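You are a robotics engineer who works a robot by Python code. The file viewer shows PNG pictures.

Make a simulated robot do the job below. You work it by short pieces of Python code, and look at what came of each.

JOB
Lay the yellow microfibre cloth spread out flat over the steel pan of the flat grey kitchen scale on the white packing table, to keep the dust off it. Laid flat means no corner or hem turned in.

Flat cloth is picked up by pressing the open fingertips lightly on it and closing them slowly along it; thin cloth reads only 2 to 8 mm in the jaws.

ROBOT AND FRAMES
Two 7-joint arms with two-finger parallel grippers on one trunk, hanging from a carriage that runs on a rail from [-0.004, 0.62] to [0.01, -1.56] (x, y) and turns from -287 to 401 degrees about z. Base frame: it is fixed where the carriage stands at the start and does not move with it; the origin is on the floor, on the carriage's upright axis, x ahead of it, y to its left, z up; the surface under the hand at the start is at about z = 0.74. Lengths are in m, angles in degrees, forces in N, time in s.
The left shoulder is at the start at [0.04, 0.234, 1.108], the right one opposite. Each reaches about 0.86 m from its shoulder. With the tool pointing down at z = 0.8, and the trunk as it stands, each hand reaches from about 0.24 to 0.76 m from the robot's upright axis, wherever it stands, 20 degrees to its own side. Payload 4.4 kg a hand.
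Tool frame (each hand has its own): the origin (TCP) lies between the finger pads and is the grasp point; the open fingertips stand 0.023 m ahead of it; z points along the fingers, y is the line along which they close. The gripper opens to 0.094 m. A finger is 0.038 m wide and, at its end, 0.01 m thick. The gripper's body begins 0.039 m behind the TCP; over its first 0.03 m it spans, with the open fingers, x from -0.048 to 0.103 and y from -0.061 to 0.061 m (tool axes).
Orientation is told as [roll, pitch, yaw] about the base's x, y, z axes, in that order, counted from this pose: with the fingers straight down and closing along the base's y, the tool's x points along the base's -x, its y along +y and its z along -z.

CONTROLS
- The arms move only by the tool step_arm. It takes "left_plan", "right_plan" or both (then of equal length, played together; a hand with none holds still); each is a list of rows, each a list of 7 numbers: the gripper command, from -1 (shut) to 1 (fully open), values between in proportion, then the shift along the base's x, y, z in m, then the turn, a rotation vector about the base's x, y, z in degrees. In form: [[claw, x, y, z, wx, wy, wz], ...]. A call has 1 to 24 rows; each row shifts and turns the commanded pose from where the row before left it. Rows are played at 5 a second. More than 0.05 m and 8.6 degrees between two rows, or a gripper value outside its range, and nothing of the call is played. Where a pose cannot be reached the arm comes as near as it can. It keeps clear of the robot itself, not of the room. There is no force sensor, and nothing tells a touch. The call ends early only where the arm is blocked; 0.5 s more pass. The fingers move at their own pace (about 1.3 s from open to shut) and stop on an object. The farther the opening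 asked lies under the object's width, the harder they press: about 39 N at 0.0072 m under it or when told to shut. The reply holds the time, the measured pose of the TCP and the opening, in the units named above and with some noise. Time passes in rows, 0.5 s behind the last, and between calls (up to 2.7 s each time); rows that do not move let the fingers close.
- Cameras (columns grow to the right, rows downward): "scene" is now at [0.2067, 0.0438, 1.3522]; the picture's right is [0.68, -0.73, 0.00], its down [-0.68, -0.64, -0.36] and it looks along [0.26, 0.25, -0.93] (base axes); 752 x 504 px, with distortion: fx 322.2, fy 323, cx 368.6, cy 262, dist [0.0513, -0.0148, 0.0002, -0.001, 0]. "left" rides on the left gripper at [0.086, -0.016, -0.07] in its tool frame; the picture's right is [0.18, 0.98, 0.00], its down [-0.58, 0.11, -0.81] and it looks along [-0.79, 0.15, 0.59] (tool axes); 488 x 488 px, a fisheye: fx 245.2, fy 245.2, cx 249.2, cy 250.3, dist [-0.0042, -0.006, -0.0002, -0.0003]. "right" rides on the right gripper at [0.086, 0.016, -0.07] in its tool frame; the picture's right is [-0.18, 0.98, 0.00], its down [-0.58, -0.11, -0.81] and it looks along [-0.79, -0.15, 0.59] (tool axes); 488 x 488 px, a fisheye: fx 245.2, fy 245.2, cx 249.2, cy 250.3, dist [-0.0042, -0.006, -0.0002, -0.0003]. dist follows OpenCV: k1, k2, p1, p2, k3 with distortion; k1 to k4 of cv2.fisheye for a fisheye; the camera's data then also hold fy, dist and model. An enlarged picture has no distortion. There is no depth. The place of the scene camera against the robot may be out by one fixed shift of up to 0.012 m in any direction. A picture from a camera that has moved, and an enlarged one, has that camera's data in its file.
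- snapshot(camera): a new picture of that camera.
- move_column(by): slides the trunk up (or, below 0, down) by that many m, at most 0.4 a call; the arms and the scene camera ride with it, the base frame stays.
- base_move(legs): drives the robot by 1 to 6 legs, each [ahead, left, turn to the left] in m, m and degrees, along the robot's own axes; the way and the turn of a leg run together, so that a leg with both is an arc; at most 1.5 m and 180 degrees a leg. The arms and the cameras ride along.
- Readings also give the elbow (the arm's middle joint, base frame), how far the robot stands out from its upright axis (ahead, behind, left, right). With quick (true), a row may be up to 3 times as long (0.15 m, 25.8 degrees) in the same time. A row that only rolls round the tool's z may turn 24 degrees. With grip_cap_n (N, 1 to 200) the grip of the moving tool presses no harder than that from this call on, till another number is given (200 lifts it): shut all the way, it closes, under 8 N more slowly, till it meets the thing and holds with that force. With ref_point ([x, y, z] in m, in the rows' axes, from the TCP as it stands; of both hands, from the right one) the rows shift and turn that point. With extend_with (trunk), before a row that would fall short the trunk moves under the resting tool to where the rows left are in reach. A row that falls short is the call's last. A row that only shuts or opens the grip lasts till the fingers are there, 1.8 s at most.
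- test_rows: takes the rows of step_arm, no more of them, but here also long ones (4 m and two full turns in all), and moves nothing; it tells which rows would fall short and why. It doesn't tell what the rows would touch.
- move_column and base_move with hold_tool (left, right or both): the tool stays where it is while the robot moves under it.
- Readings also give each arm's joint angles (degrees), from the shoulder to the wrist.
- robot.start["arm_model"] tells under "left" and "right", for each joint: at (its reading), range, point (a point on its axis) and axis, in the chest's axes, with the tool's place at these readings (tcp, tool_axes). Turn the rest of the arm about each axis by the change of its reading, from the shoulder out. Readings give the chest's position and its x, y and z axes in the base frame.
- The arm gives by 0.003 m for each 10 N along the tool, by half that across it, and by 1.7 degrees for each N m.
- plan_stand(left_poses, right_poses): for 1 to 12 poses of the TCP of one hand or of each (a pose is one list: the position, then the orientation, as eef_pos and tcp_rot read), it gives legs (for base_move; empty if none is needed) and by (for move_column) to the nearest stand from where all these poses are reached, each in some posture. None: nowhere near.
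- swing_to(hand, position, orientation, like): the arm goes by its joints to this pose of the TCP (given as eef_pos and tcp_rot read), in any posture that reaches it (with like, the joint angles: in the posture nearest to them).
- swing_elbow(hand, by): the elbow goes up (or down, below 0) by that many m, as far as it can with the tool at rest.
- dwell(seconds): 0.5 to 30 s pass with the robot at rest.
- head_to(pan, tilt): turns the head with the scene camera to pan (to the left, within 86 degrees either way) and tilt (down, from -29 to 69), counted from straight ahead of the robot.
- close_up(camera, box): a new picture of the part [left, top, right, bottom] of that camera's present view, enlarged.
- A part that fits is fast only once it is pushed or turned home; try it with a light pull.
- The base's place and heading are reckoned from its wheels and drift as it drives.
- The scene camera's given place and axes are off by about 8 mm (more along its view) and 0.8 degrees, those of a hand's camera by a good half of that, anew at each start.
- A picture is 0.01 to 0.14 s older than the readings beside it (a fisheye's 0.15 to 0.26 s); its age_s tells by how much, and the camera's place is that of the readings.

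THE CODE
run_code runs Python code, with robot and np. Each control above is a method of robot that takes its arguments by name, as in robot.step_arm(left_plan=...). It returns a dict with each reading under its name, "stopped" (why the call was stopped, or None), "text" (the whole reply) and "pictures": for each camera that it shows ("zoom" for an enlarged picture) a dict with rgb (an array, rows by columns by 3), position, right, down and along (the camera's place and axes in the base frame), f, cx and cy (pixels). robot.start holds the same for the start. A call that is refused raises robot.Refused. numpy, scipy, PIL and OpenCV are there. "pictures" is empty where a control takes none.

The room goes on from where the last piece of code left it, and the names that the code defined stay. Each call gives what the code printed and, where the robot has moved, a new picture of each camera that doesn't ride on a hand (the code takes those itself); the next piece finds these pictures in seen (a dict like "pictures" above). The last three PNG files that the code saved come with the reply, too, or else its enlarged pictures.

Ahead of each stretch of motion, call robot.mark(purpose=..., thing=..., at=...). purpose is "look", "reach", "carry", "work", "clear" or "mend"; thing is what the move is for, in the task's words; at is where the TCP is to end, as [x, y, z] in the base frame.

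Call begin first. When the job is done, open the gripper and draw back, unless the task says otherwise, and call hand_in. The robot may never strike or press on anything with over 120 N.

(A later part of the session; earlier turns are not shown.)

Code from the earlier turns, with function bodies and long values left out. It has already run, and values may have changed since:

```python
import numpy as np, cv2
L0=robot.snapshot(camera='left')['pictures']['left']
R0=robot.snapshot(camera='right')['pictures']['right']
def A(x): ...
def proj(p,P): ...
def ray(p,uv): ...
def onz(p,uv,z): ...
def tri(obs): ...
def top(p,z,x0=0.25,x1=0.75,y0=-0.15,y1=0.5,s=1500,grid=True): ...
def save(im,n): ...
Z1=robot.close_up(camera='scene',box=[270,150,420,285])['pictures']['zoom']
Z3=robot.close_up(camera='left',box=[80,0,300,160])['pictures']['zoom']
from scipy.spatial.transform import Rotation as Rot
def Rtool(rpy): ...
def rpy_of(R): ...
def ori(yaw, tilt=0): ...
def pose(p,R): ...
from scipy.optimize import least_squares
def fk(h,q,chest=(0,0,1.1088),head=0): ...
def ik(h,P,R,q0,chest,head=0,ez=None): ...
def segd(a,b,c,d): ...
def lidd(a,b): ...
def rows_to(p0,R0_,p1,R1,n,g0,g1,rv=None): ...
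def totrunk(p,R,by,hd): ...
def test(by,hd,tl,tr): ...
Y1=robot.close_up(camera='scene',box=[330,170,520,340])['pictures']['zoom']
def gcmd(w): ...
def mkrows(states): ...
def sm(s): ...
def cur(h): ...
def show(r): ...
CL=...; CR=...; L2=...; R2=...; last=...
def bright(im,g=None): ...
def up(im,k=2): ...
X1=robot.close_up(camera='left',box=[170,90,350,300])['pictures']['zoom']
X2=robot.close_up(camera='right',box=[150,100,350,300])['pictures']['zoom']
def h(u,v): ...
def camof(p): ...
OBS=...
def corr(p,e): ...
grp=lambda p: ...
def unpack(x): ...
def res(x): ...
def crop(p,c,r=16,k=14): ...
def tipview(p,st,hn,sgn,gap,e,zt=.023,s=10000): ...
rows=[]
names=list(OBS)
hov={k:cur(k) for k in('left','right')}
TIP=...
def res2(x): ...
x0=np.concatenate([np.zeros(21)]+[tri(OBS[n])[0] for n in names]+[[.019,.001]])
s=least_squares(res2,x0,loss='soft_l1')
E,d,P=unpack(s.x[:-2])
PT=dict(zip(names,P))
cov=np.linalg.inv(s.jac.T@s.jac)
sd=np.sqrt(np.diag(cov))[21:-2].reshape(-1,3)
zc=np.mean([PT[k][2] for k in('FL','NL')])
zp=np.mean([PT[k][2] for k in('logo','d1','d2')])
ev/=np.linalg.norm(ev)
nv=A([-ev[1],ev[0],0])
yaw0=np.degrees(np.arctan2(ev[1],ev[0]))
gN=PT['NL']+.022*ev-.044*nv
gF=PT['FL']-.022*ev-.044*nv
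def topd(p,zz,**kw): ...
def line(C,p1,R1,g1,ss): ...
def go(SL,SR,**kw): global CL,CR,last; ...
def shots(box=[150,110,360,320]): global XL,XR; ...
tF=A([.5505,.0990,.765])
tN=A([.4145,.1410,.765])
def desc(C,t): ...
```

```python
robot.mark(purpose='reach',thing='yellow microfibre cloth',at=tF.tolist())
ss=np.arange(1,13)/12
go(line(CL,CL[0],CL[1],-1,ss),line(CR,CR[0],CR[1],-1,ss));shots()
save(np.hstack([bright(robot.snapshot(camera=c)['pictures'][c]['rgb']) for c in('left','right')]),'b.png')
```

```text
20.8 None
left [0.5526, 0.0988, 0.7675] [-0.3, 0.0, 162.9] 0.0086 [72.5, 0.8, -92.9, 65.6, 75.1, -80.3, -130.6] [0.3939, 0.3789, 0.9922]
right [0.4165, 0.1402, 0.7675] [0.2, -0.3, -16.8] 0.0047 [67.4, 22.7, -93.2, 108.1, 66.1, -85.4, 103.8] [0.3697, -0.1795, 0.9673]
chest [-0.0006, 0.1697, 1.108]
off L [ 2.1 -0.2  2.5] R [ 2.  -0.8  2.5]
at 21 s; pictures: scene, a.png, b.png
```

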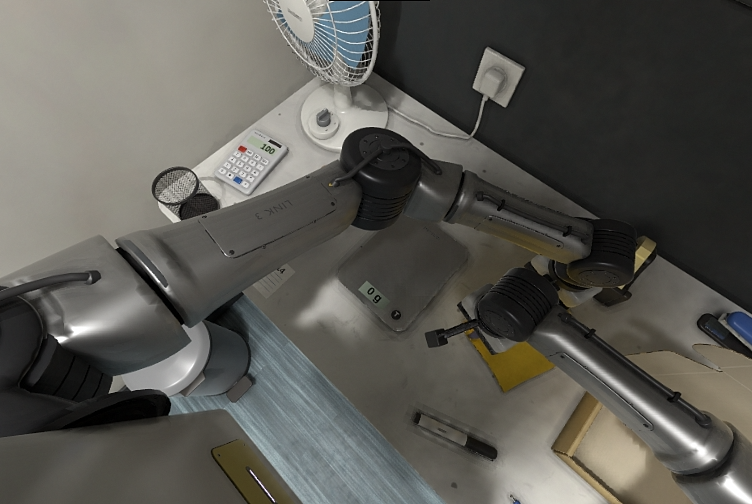

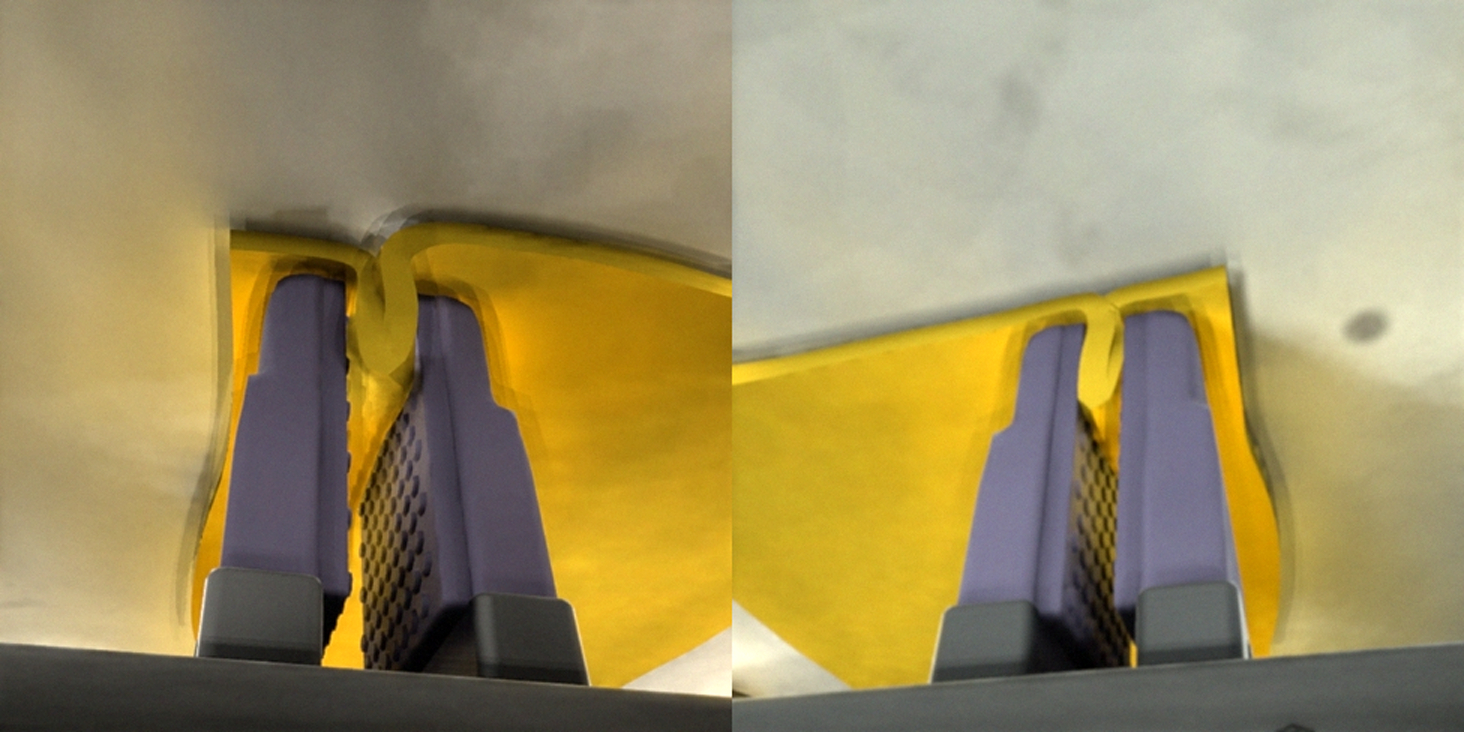

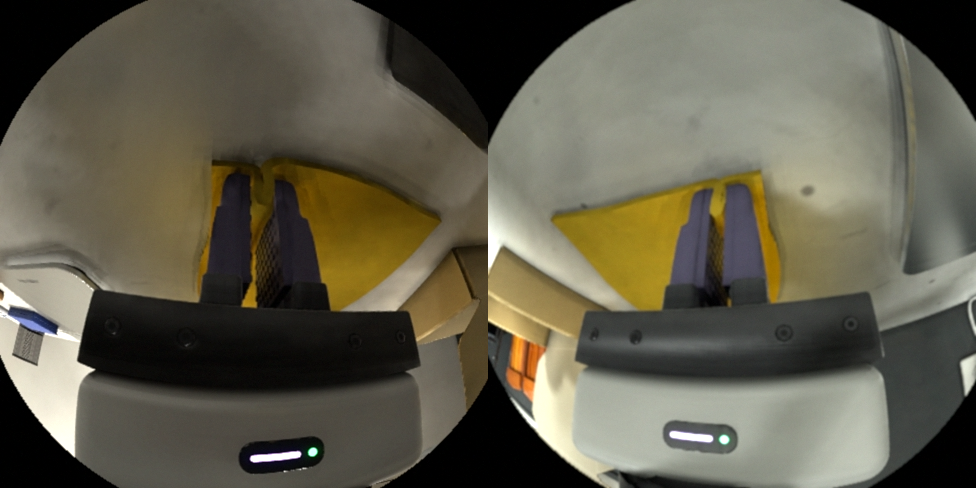

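```python
half=np.linalg.norm(CL[0]-CR[0])/2;M0=(CL[0]+CR[0])/2;yawg=np.degrees(np.arctan2(*(CL[0]-CR[0])[1::-1]));print(half,M0,yawg)
def pair(M,yaw,g=-1):
    e=A([np.cos(np.radians(yaw)),np.sin(np.radians(yaw)),0]);dy=yaw-yawg
    return (A(M)+half*e,ori(-197+dy),g),(A(M)-half*e,ori(-17+dy),g)
XC=.4235
Mm=A([XC+.004,.235,.85]);SL=[];SR=[];N=12
for i in range(1,N+1):
    s=i/N
    M=M0+(Mm-M0)*A([sm((s-.1)/.9),sm(s),sm(s/.75)])
    a,b=pair(M,yawg*(1-sm((s-.1)/.9)));SL.append(a);SR.append(b)
robot.mark(purpose='carry',thing='yellow microfibre cloth',at=[XC+half,.34,.787])
go(SL,SR)
def both():
    global PL,PR
    PL=robot.snapshot(camera='left')['pictures']['left'];PR=robot.snapshot(camera='right')['pictures']['right']
    save(up(np.hstack([bright(PL['rgb']),bright(PR['rgb'])]),1.5),'b.png')
both();shots()
```

```text
0.07116881339463234 [0.4825 0.12   0.765 ] -17.161918802865294
23.7 None
left [0.5, 0.2348, 0.8505] [-0.1, 0.2, -179.7] 0.0085 [77.6, 25.9, -88.9, 100.1, 78.0, -87.7, -105.4] [0.3827, 0.5363, 1.0308]
right [0.3552, 0.234, 0.8497] [-0.2, -0.1, 0.1] 0.0046 [73.9, 8.5, -90.4, 111.8, 74.1, -93.4, 102.8] [0.3978, -0.0908, 1.0011]
chest [-0.0017, 0.1688, 1.1057]
off L [ 1.3 -0.2  0.5] R [-1.1 -1.  -0.3]
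at 24 s; pictures: scene, b.png, a.png
```

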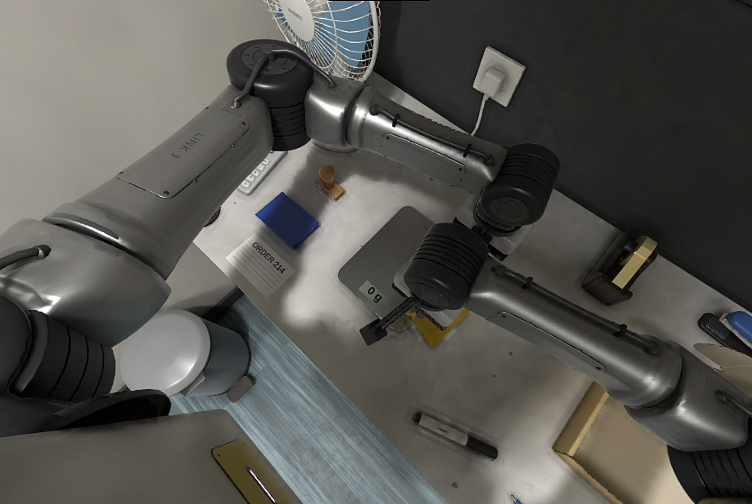

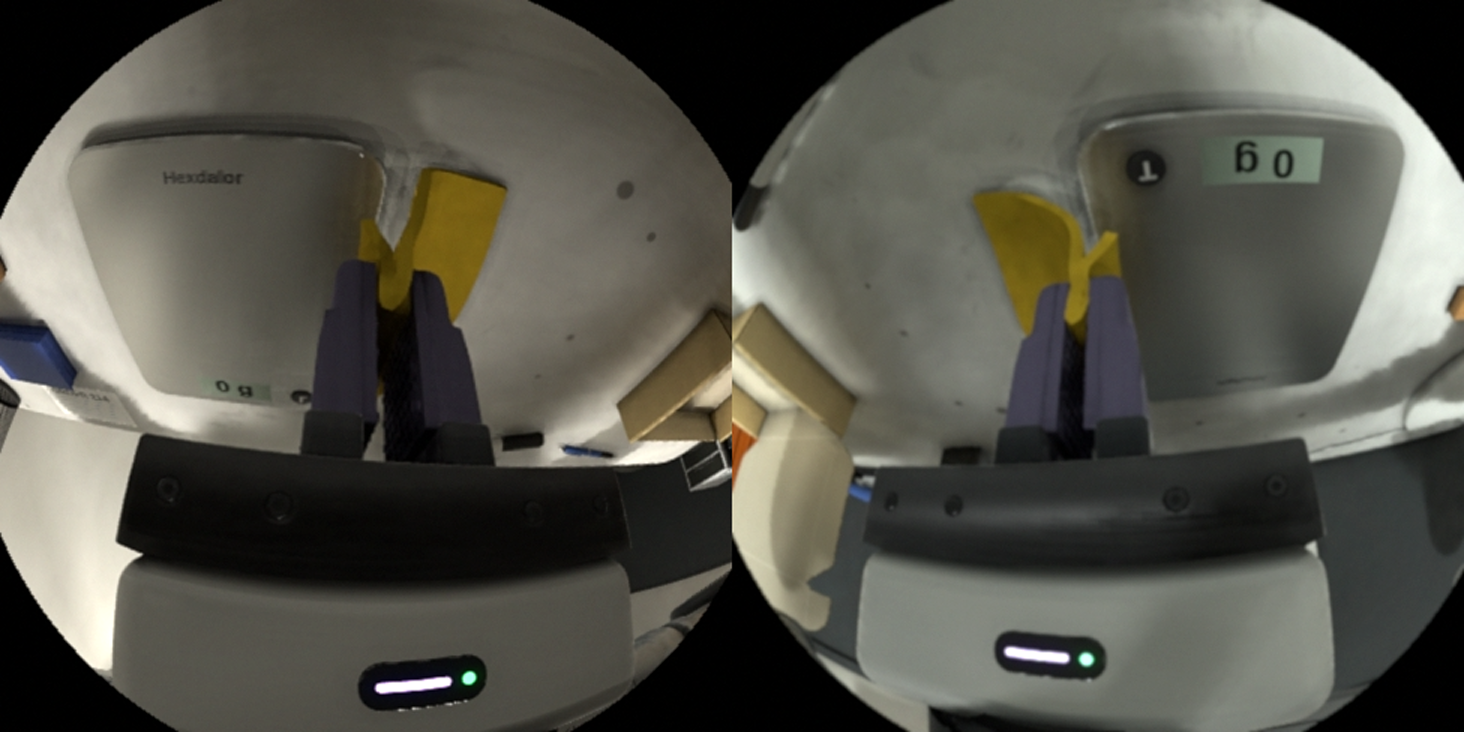

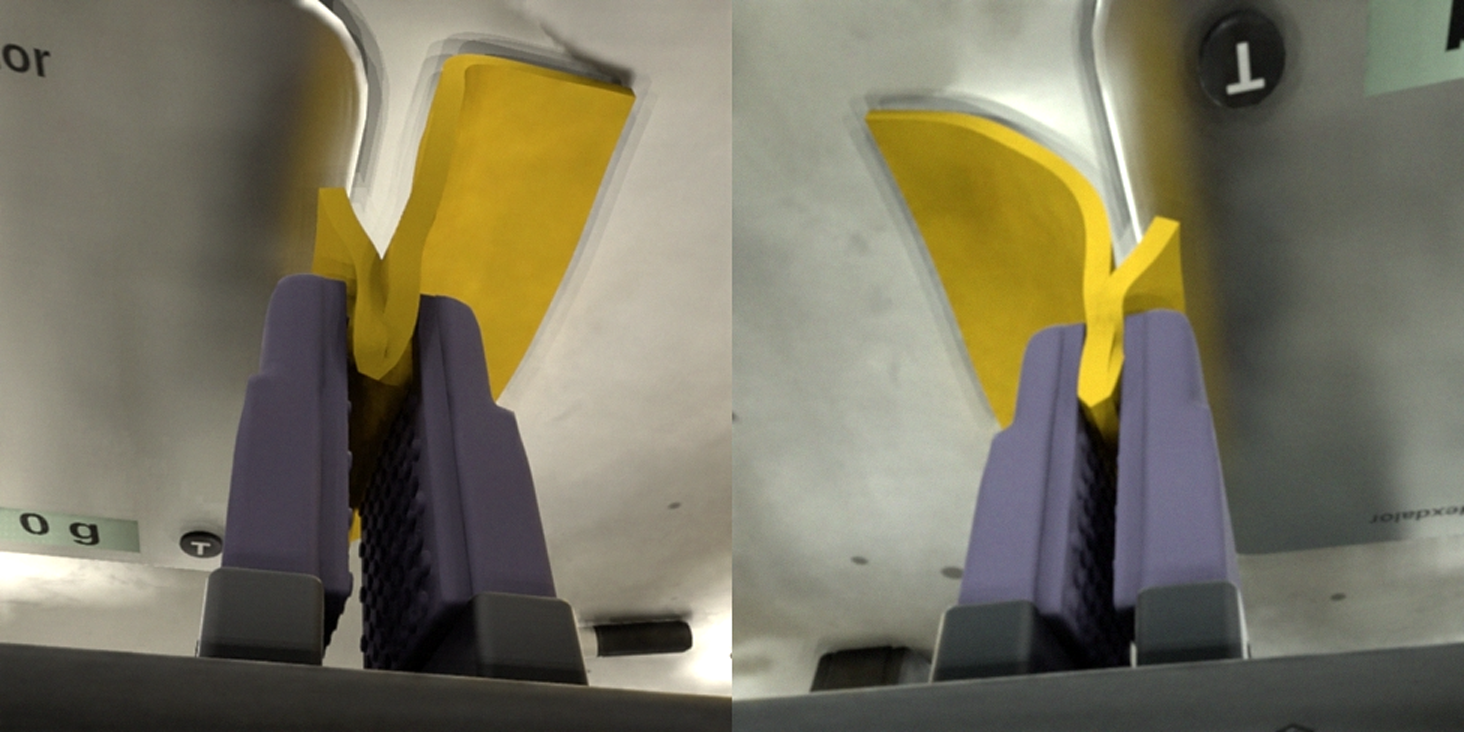

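```python
M1=A([XC,.338,.807]);SL=[];SR=[];N=12
for i in range(1,N+1):
    s=i/N
    M=Mm+(M1-Mm)*A([sm(s/.6),sm(s),sm((s-.15)/.8)])
    a,b=pair(M,0);SL.append(a);SR.append(b)
go(SL,SR);both();shots()
```

```text
26.6 None
left [0.4948, 0.3384, 0.8057] [-0.1, 0.3, -179.7] 0.0085 [73.1, 39.8, -90.3, 104.3, 74.3, -82.5, -114.1] [0.331, 0.6155, 1.0167]
right [0.3522, 0.3368, 0.8068] [-0.2, -0.1, 0.1] 0.0046 [70.0, -7.1, -93.8, 93.0, 70.0, -90.0, 100.6] [0.3864, 0.0115, 0.9799]
chest [-0.0016, 0.169, 1.1068]
off L [ 0.1  0.4 -1.3] R [-0.1 -1.2 -0.2]
at 27 s; pictures: scene, b.png, a.png
```

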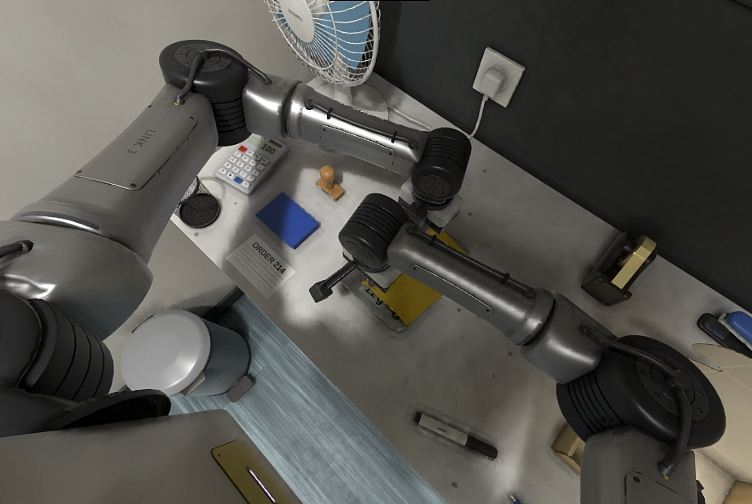

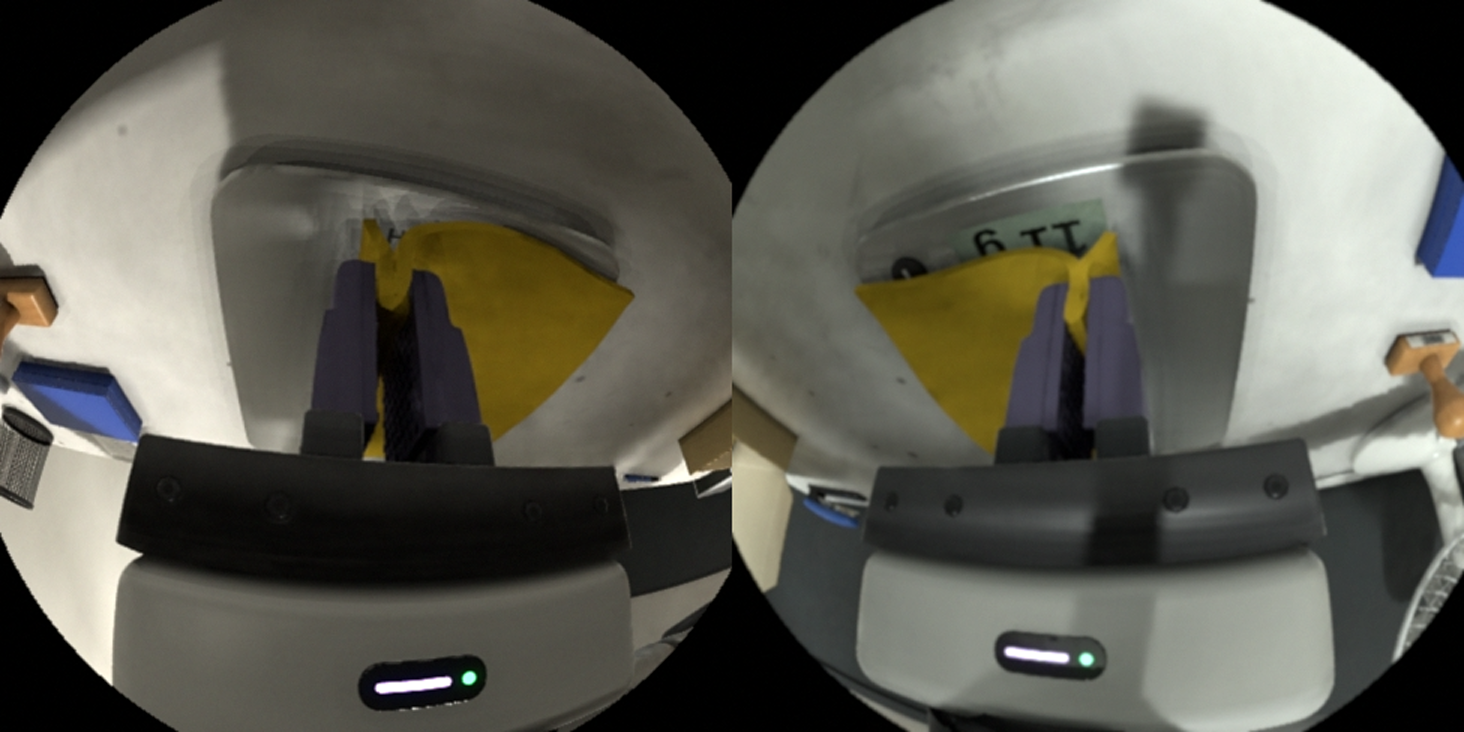

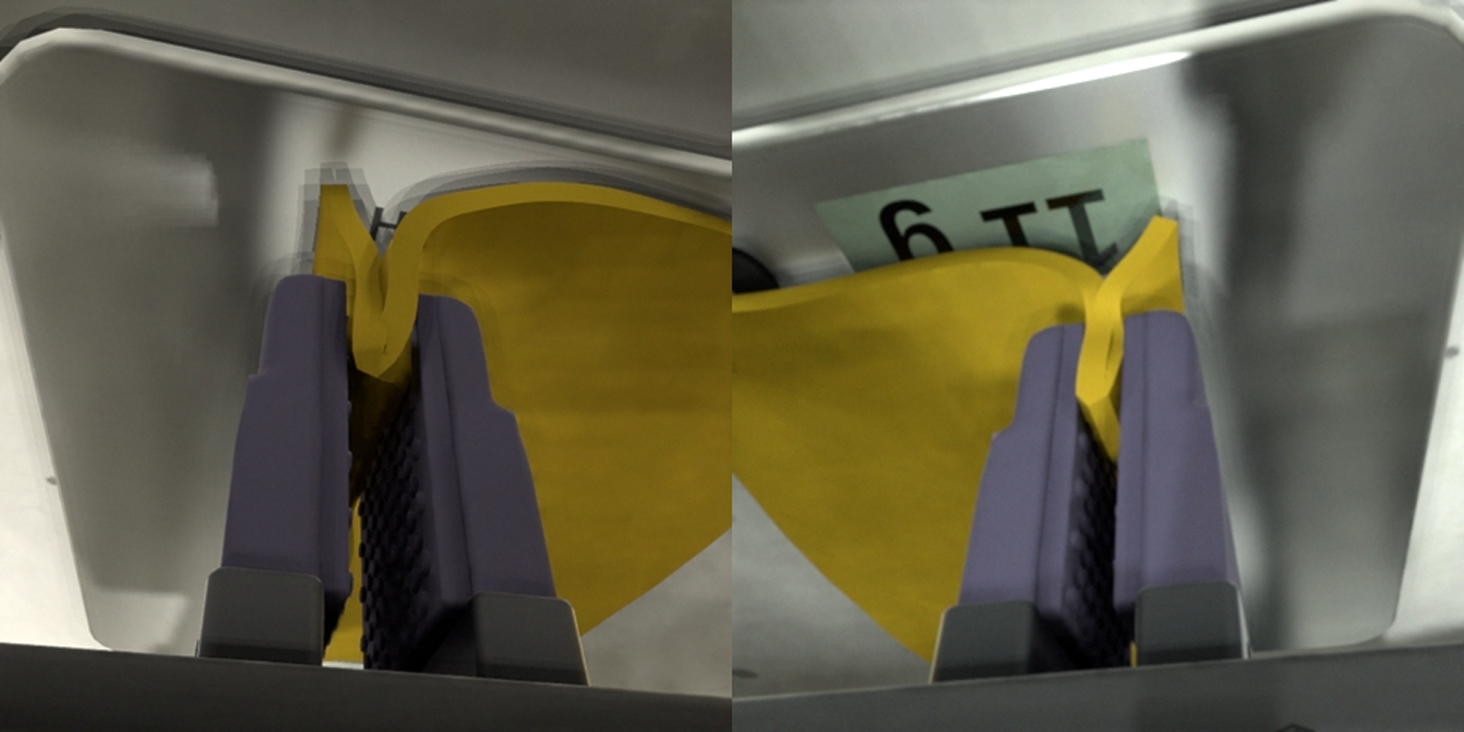

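```python
def topp(p,k,zz=.764):
    return bright(top(corr(p,E[k]),zz,x0=.29,x1=.55,y0=.195,y1=.44,s=2000))
SZ=robot.close_up(camera='scene',box=[330,190,500,345])['pictures']['zoom']
save(np.hstack([topp(PL,'L'),topp(PR,'R'),topp(SZ,'S')]),'a.png')
print(onz(corr(PL,E['L']),(633/1.5,295/1.5),.764),onz(corr(PR,E['R']),(857/1.5-488,290/1.5),.764))
```

```text
[0.5138 0.2276 0.764 ] [0.3281 0.2352 0.764 ]
at 27 s; pictures: a.png
```

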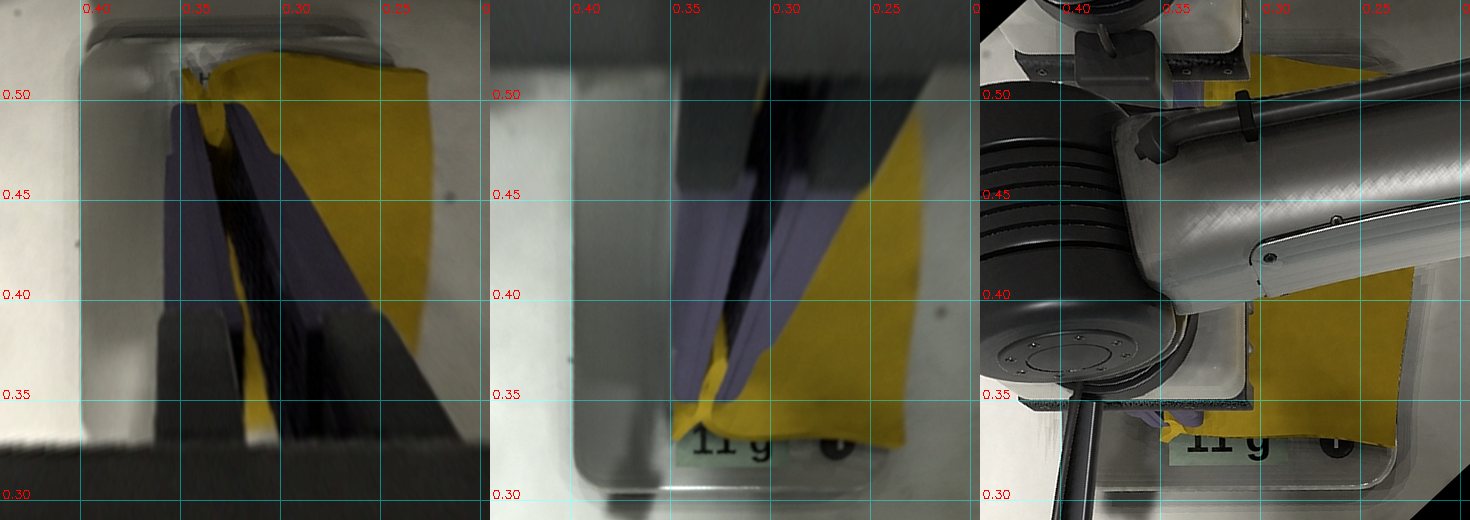

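```python
SL=[];SR=[]
for dy,zz in[(0,.803),(-.001,.7985),(-.0035,.794),(-.0055,.790),(-.006,.7872),(-.006,.786)]:
    a,b=pair([XC,.338+dy,zz],0);SL.append(a);SR.append(b)
go(SL,SR);both();shots()
print(onz(corr(PL,E['L']),(633/1.5,295/1.5),.764))
save(np.hstack([topp(PL,'L'),topp(PR,'R')]),'c.png')
```

```text
28.1 None
left [0.4957, 0.3325, 0.7853] [-0.1, 0.3, -179.7] 0.0085 [71.5, 38.4, -91.0, 102.7, 72.7, -81.1, -113.9] [0.3336, 0.6128, 1.0077]
right [0.3518, 0.3317, 0.7878] [-0.2, -0.1, 0.1] 0.0046 [69.2, -6.2, -95.9, 92.8, 69.1, -87.7, 100.4] [0.3856, 0.009, 0.9725]
chest [-0.0002, 0.1685, 1.1061]
off L [ 1.   0.5 -0.7] R [-0.5 -0.3  1.8]
[0.5269 0.2459 0.764 ]
at 28 s; pictures: scene, b.png, a.png, c.png
```

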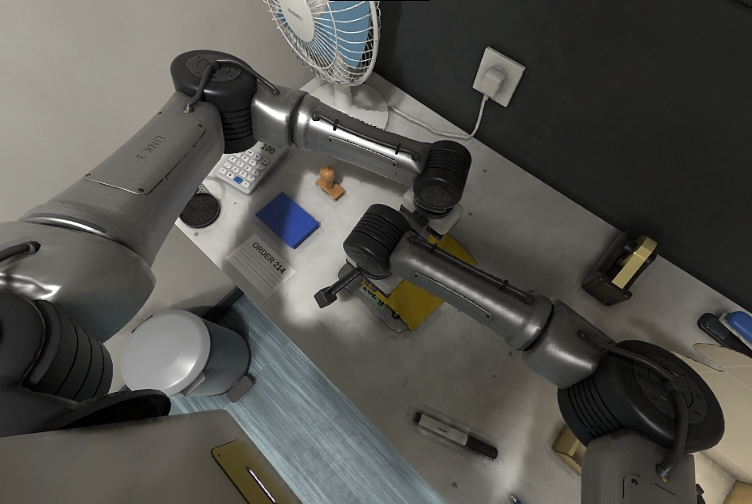

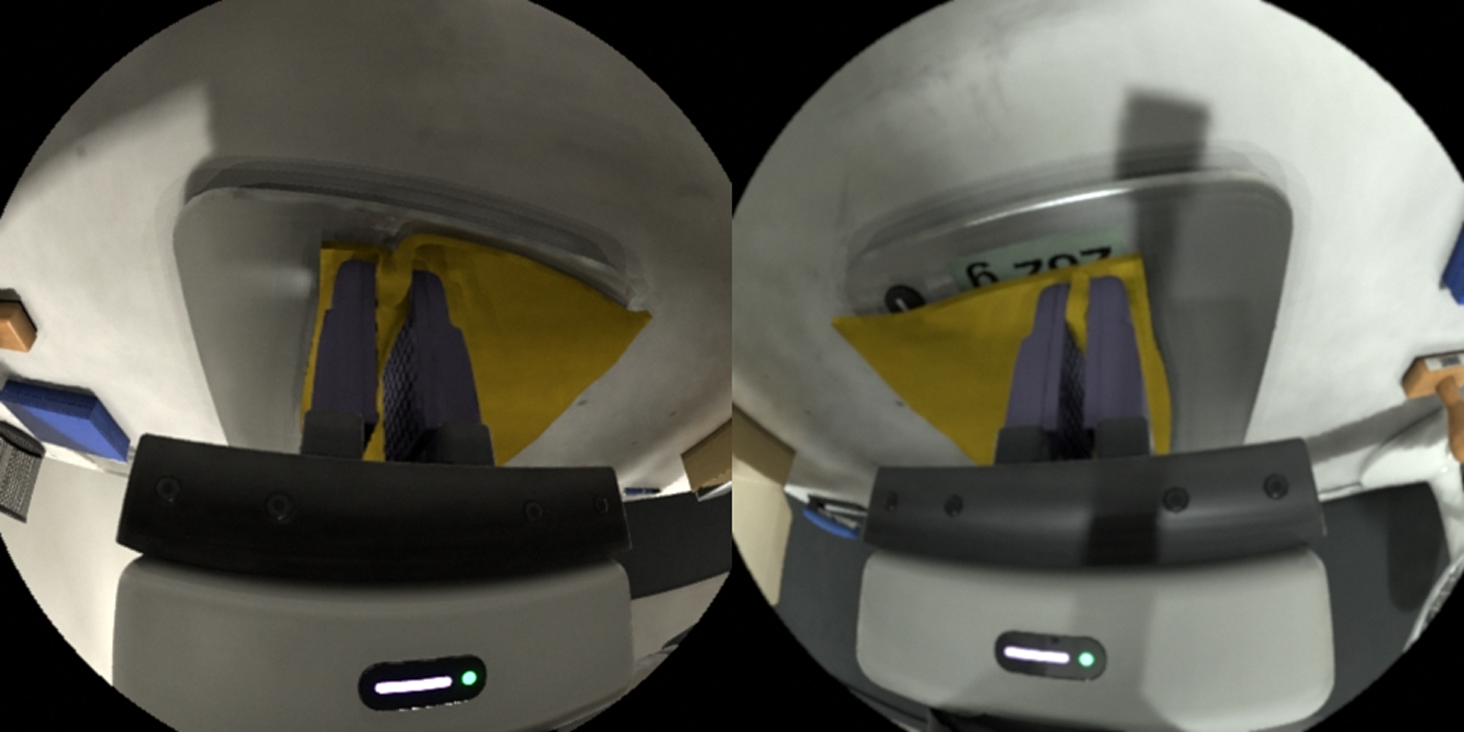

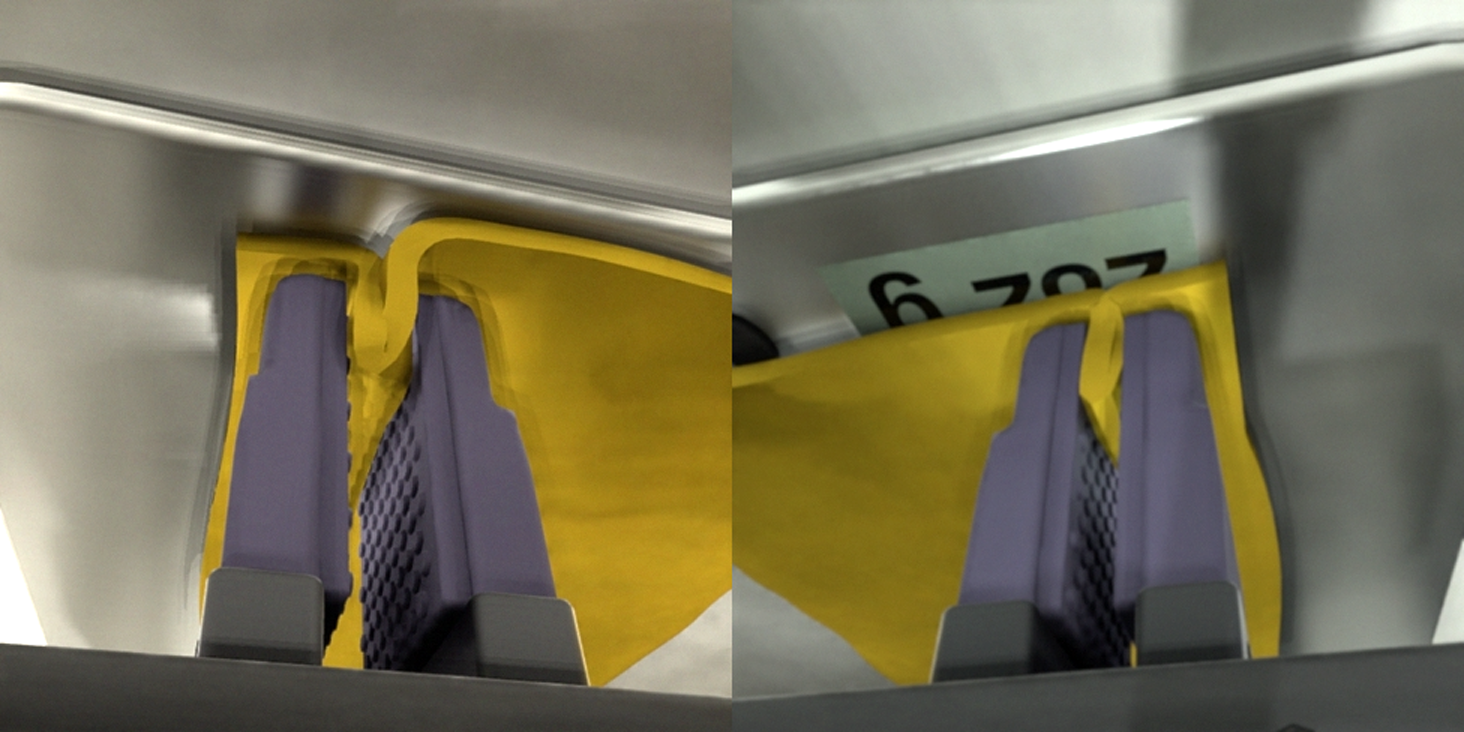

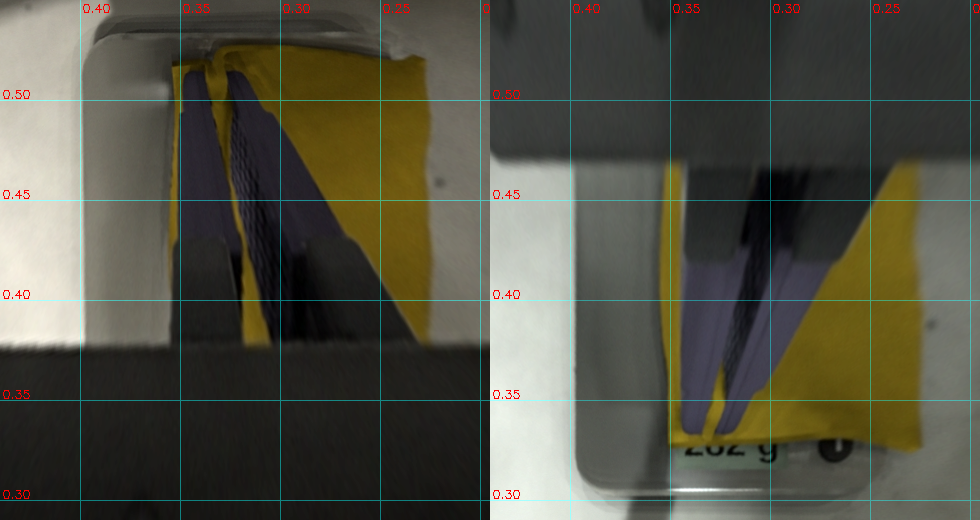

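```python
robot.mark(purpose='work',thing='yellow microfibre cloth',at=[XC+half,.364,.786])
SL=[];SR=[];N=12
for i in range(1,N+1):
    s=i/N
    a,b=pair([XC,.332+.032*s,.786],0,gcmd(.007+.048*s))
    a=(a[0]+A([0,0,-.0005*min(1,3*s)]),a[1],a[2]);SL.append(a);SR.append(b)
go(SL,SR);both();shots()
save(np.hstack([topp(PL,'L'),topp(PR,'R')]),'c.png')
```

```text
31.0 None
left [0.4961, 0.3649, 0.7853] [0.0, -0.1, -179.6] 0.0546 [71.2, 42.5, -90.6, 103.3, 73.4, -80.3, -117.4] [0.3194, 0.633, 1.0105]
right [0.3519, 0.3631, 0.7876] [-0.3, 0.0, 0.2] 0.0547 [68.7, -11.2, -95.4, 86.5, 69.3, -87.9, 98.9] [0.3751, 0.0408, 0.9737]
chest [-0.0001, 0.1684, 1.106]
off L [ 1.4  0.9 -0.2] R [-0.4 -0.9  1.6]
at 31 s; pictures: scene, b.png, a.png, c.png
```

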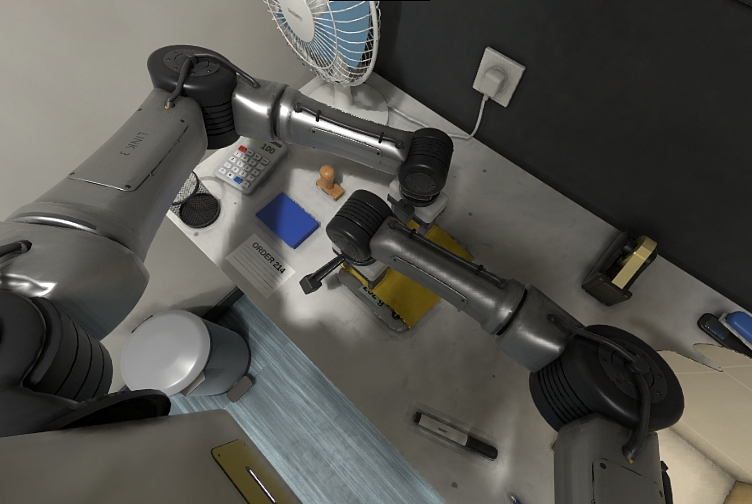

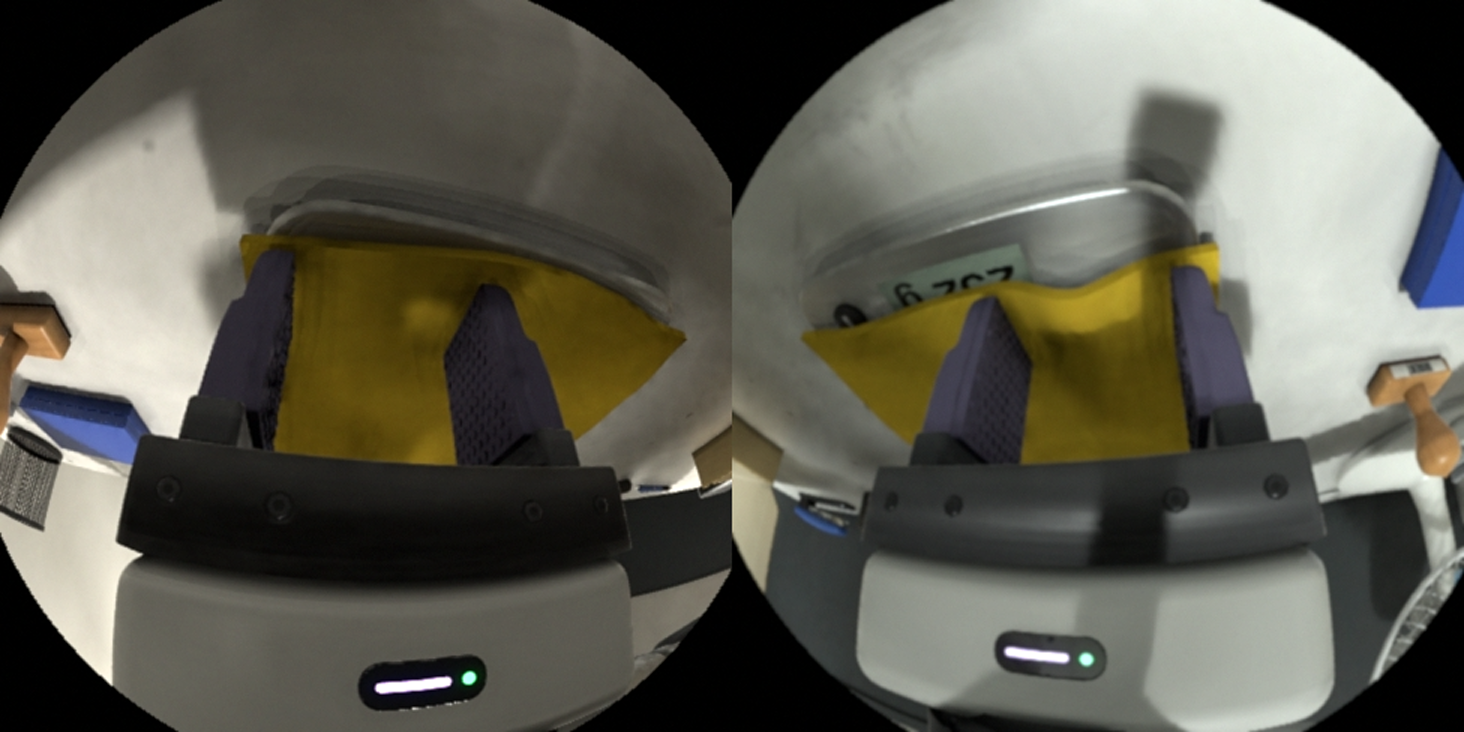

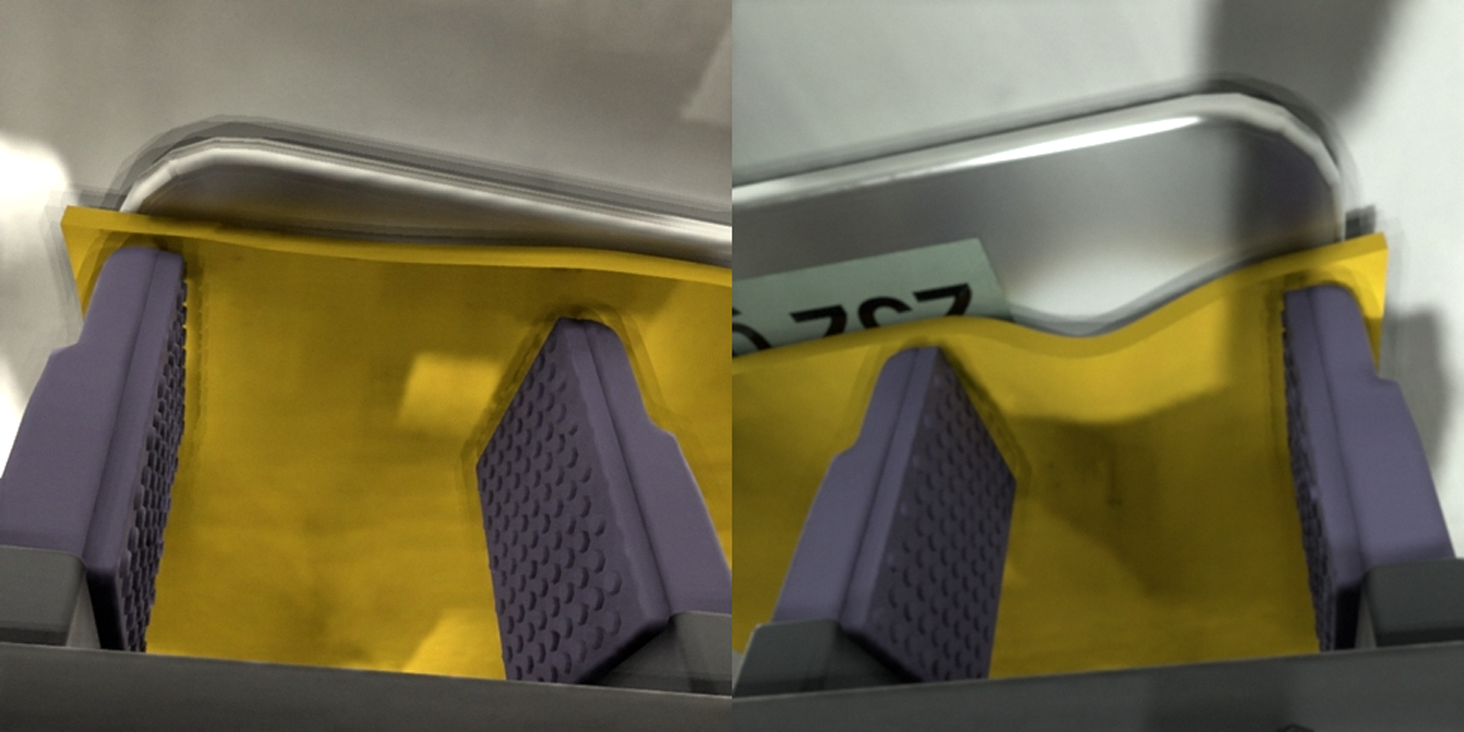

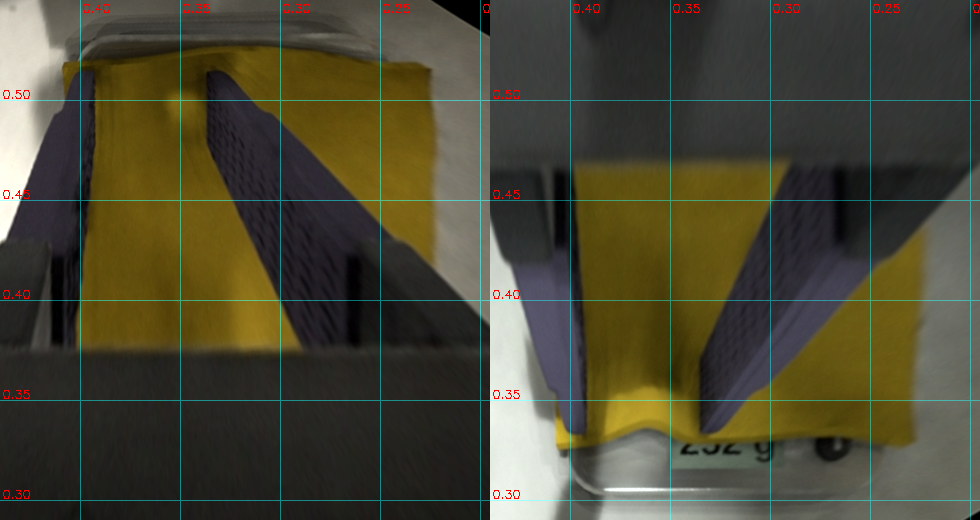

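```python
robot.mark(purpose='work',thing='yellow microfibre cloth',at=(CR[0]+A([0,.0015,0])).tolist())
SR=[(CR[0]+A([0,.0015*s,0]),CR[1],gcmd(.060)) for s in(.34,.67,1)]
SL=[CL]*3
go(SL,SR);both();shots()
```

```text
32.1 None
left [0.496, 0.3651, 0.7852] [0.0, -0.1, -179.6] 0.0546 [71.2, 42.5, -90.6, 103.3, 73.4, -80.3, -117.4] [0.3194, 0.633, 1.0105]
right [0.3533, 0.3641, 0.7861] [-0.3, 0.0, 0.2] 0.0597 [68.7, -11.5, -95.4, 86.0, 69.3, -87.9, 98.7] [0.3728, 0.0377, 0.9757]
chest [-0.0001, 0.1685, 1.106]
off L [ 1.3  1.1 -0.3] R [ 1.  -1.4  0.1]
at 32 s; pictures: scene, b.png, a.png
```

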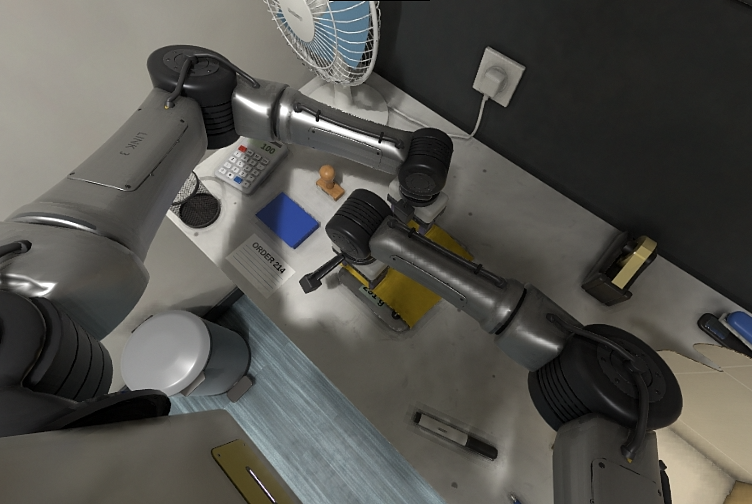

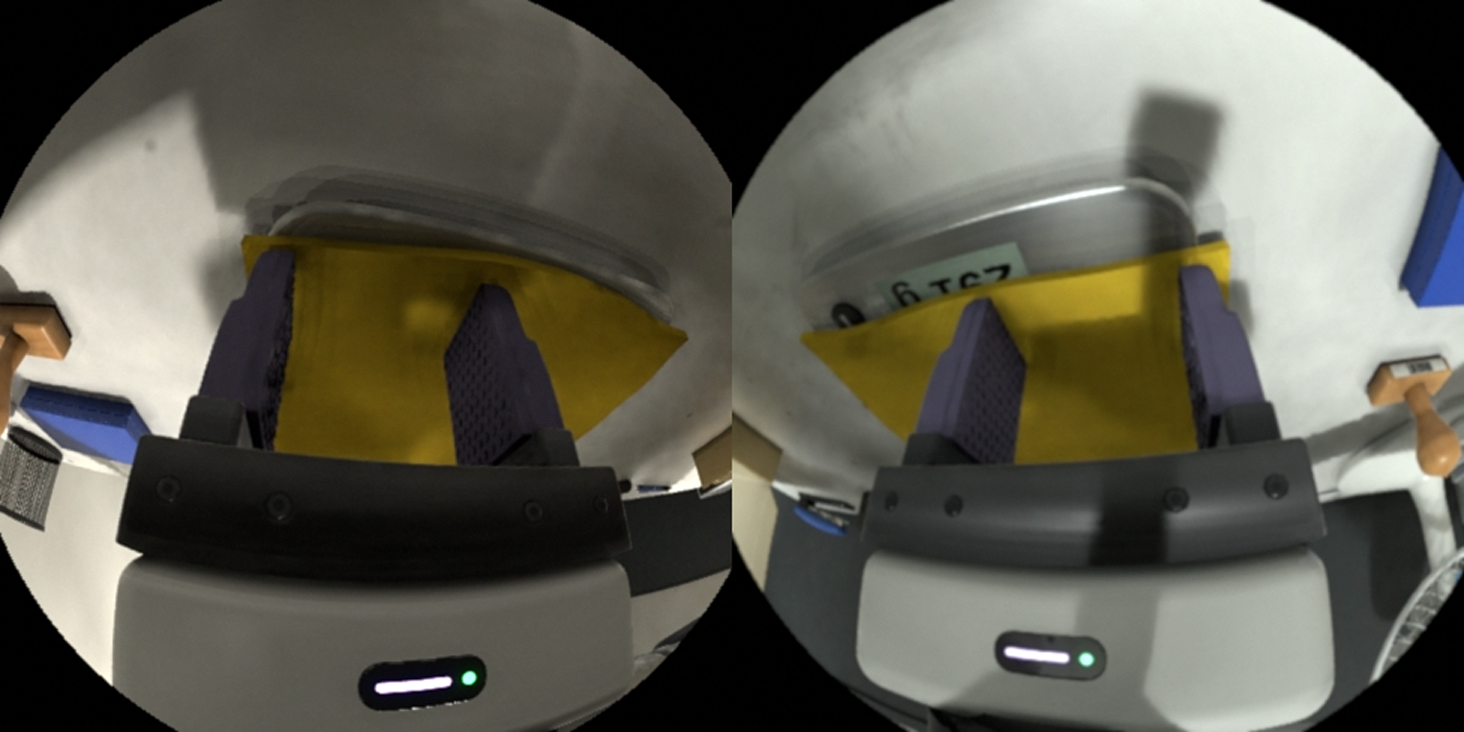

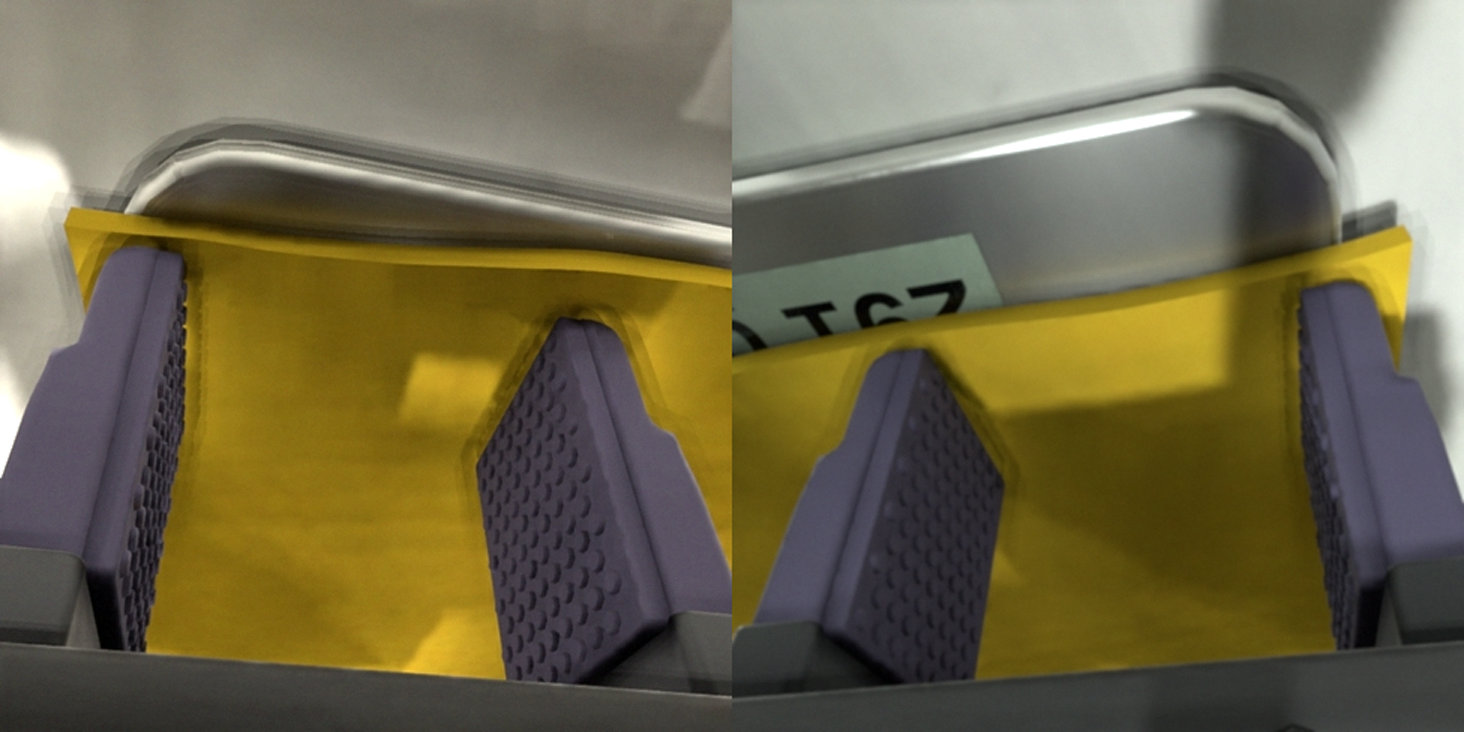

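```python
eL=A([.495,.39,.96]);eR=A([.35,.10,.95]);SL=[];SR=[];N=14
for i in range(1,N+1):
    s=i/N;sx=sm((s-.25)/.75);sg=np.clip((s-.22)/.5,0,1)
    SL.append((CL[0]+(eL-CL[0])*A([sx,sx,sm(s/.9)]),CL[1],CL[2]+(1-CL[2])*sg))
    SR.append((CR[0]+(eR-CR[0])*A([sx,sx,sm(s/.9)]),CR[1],CR[2]+(1-CR[2])*sg))
robot.mark(purpose='clear',thing='yellow microfibre cloth',at=eL.tolist())
go(SL,SR);both()
SZ=robot.close_up(camera='scene',box=[320,190,490,345])['pictures']['zoom']
save(bright(SZ['rgb']),'a.png')
save(np.hstack([topp(PL,'L'),topp(PR,'R'),topp(SZ,'S')]),'c.png')
```

```text
35.2 None
left [0.4948, 0.3897, 0.9602] [0.1, 0.3, -180.0] 0.094 [85.8, 47.8, -82.4, 109.8, 88.6, -94.9, -118.3] [0.3162, 0.6624, 1.0934]
right [0.3506, 0.1002, 0.9503] [0.0, 0.0, 0.2] 0.0939 [83.1, 29.8, -82.4, 130.5, 88.3, -97.1, 99.9] [0.3775, -0.2233, 1.0739]
chest [-0.0011, 0.1691, 1.1096]
off L [-0.2 -0.3  0.2] R [0.6 0.2 0.3]
at 35 s; pictures: scene, b.png, a.png, c.png
```

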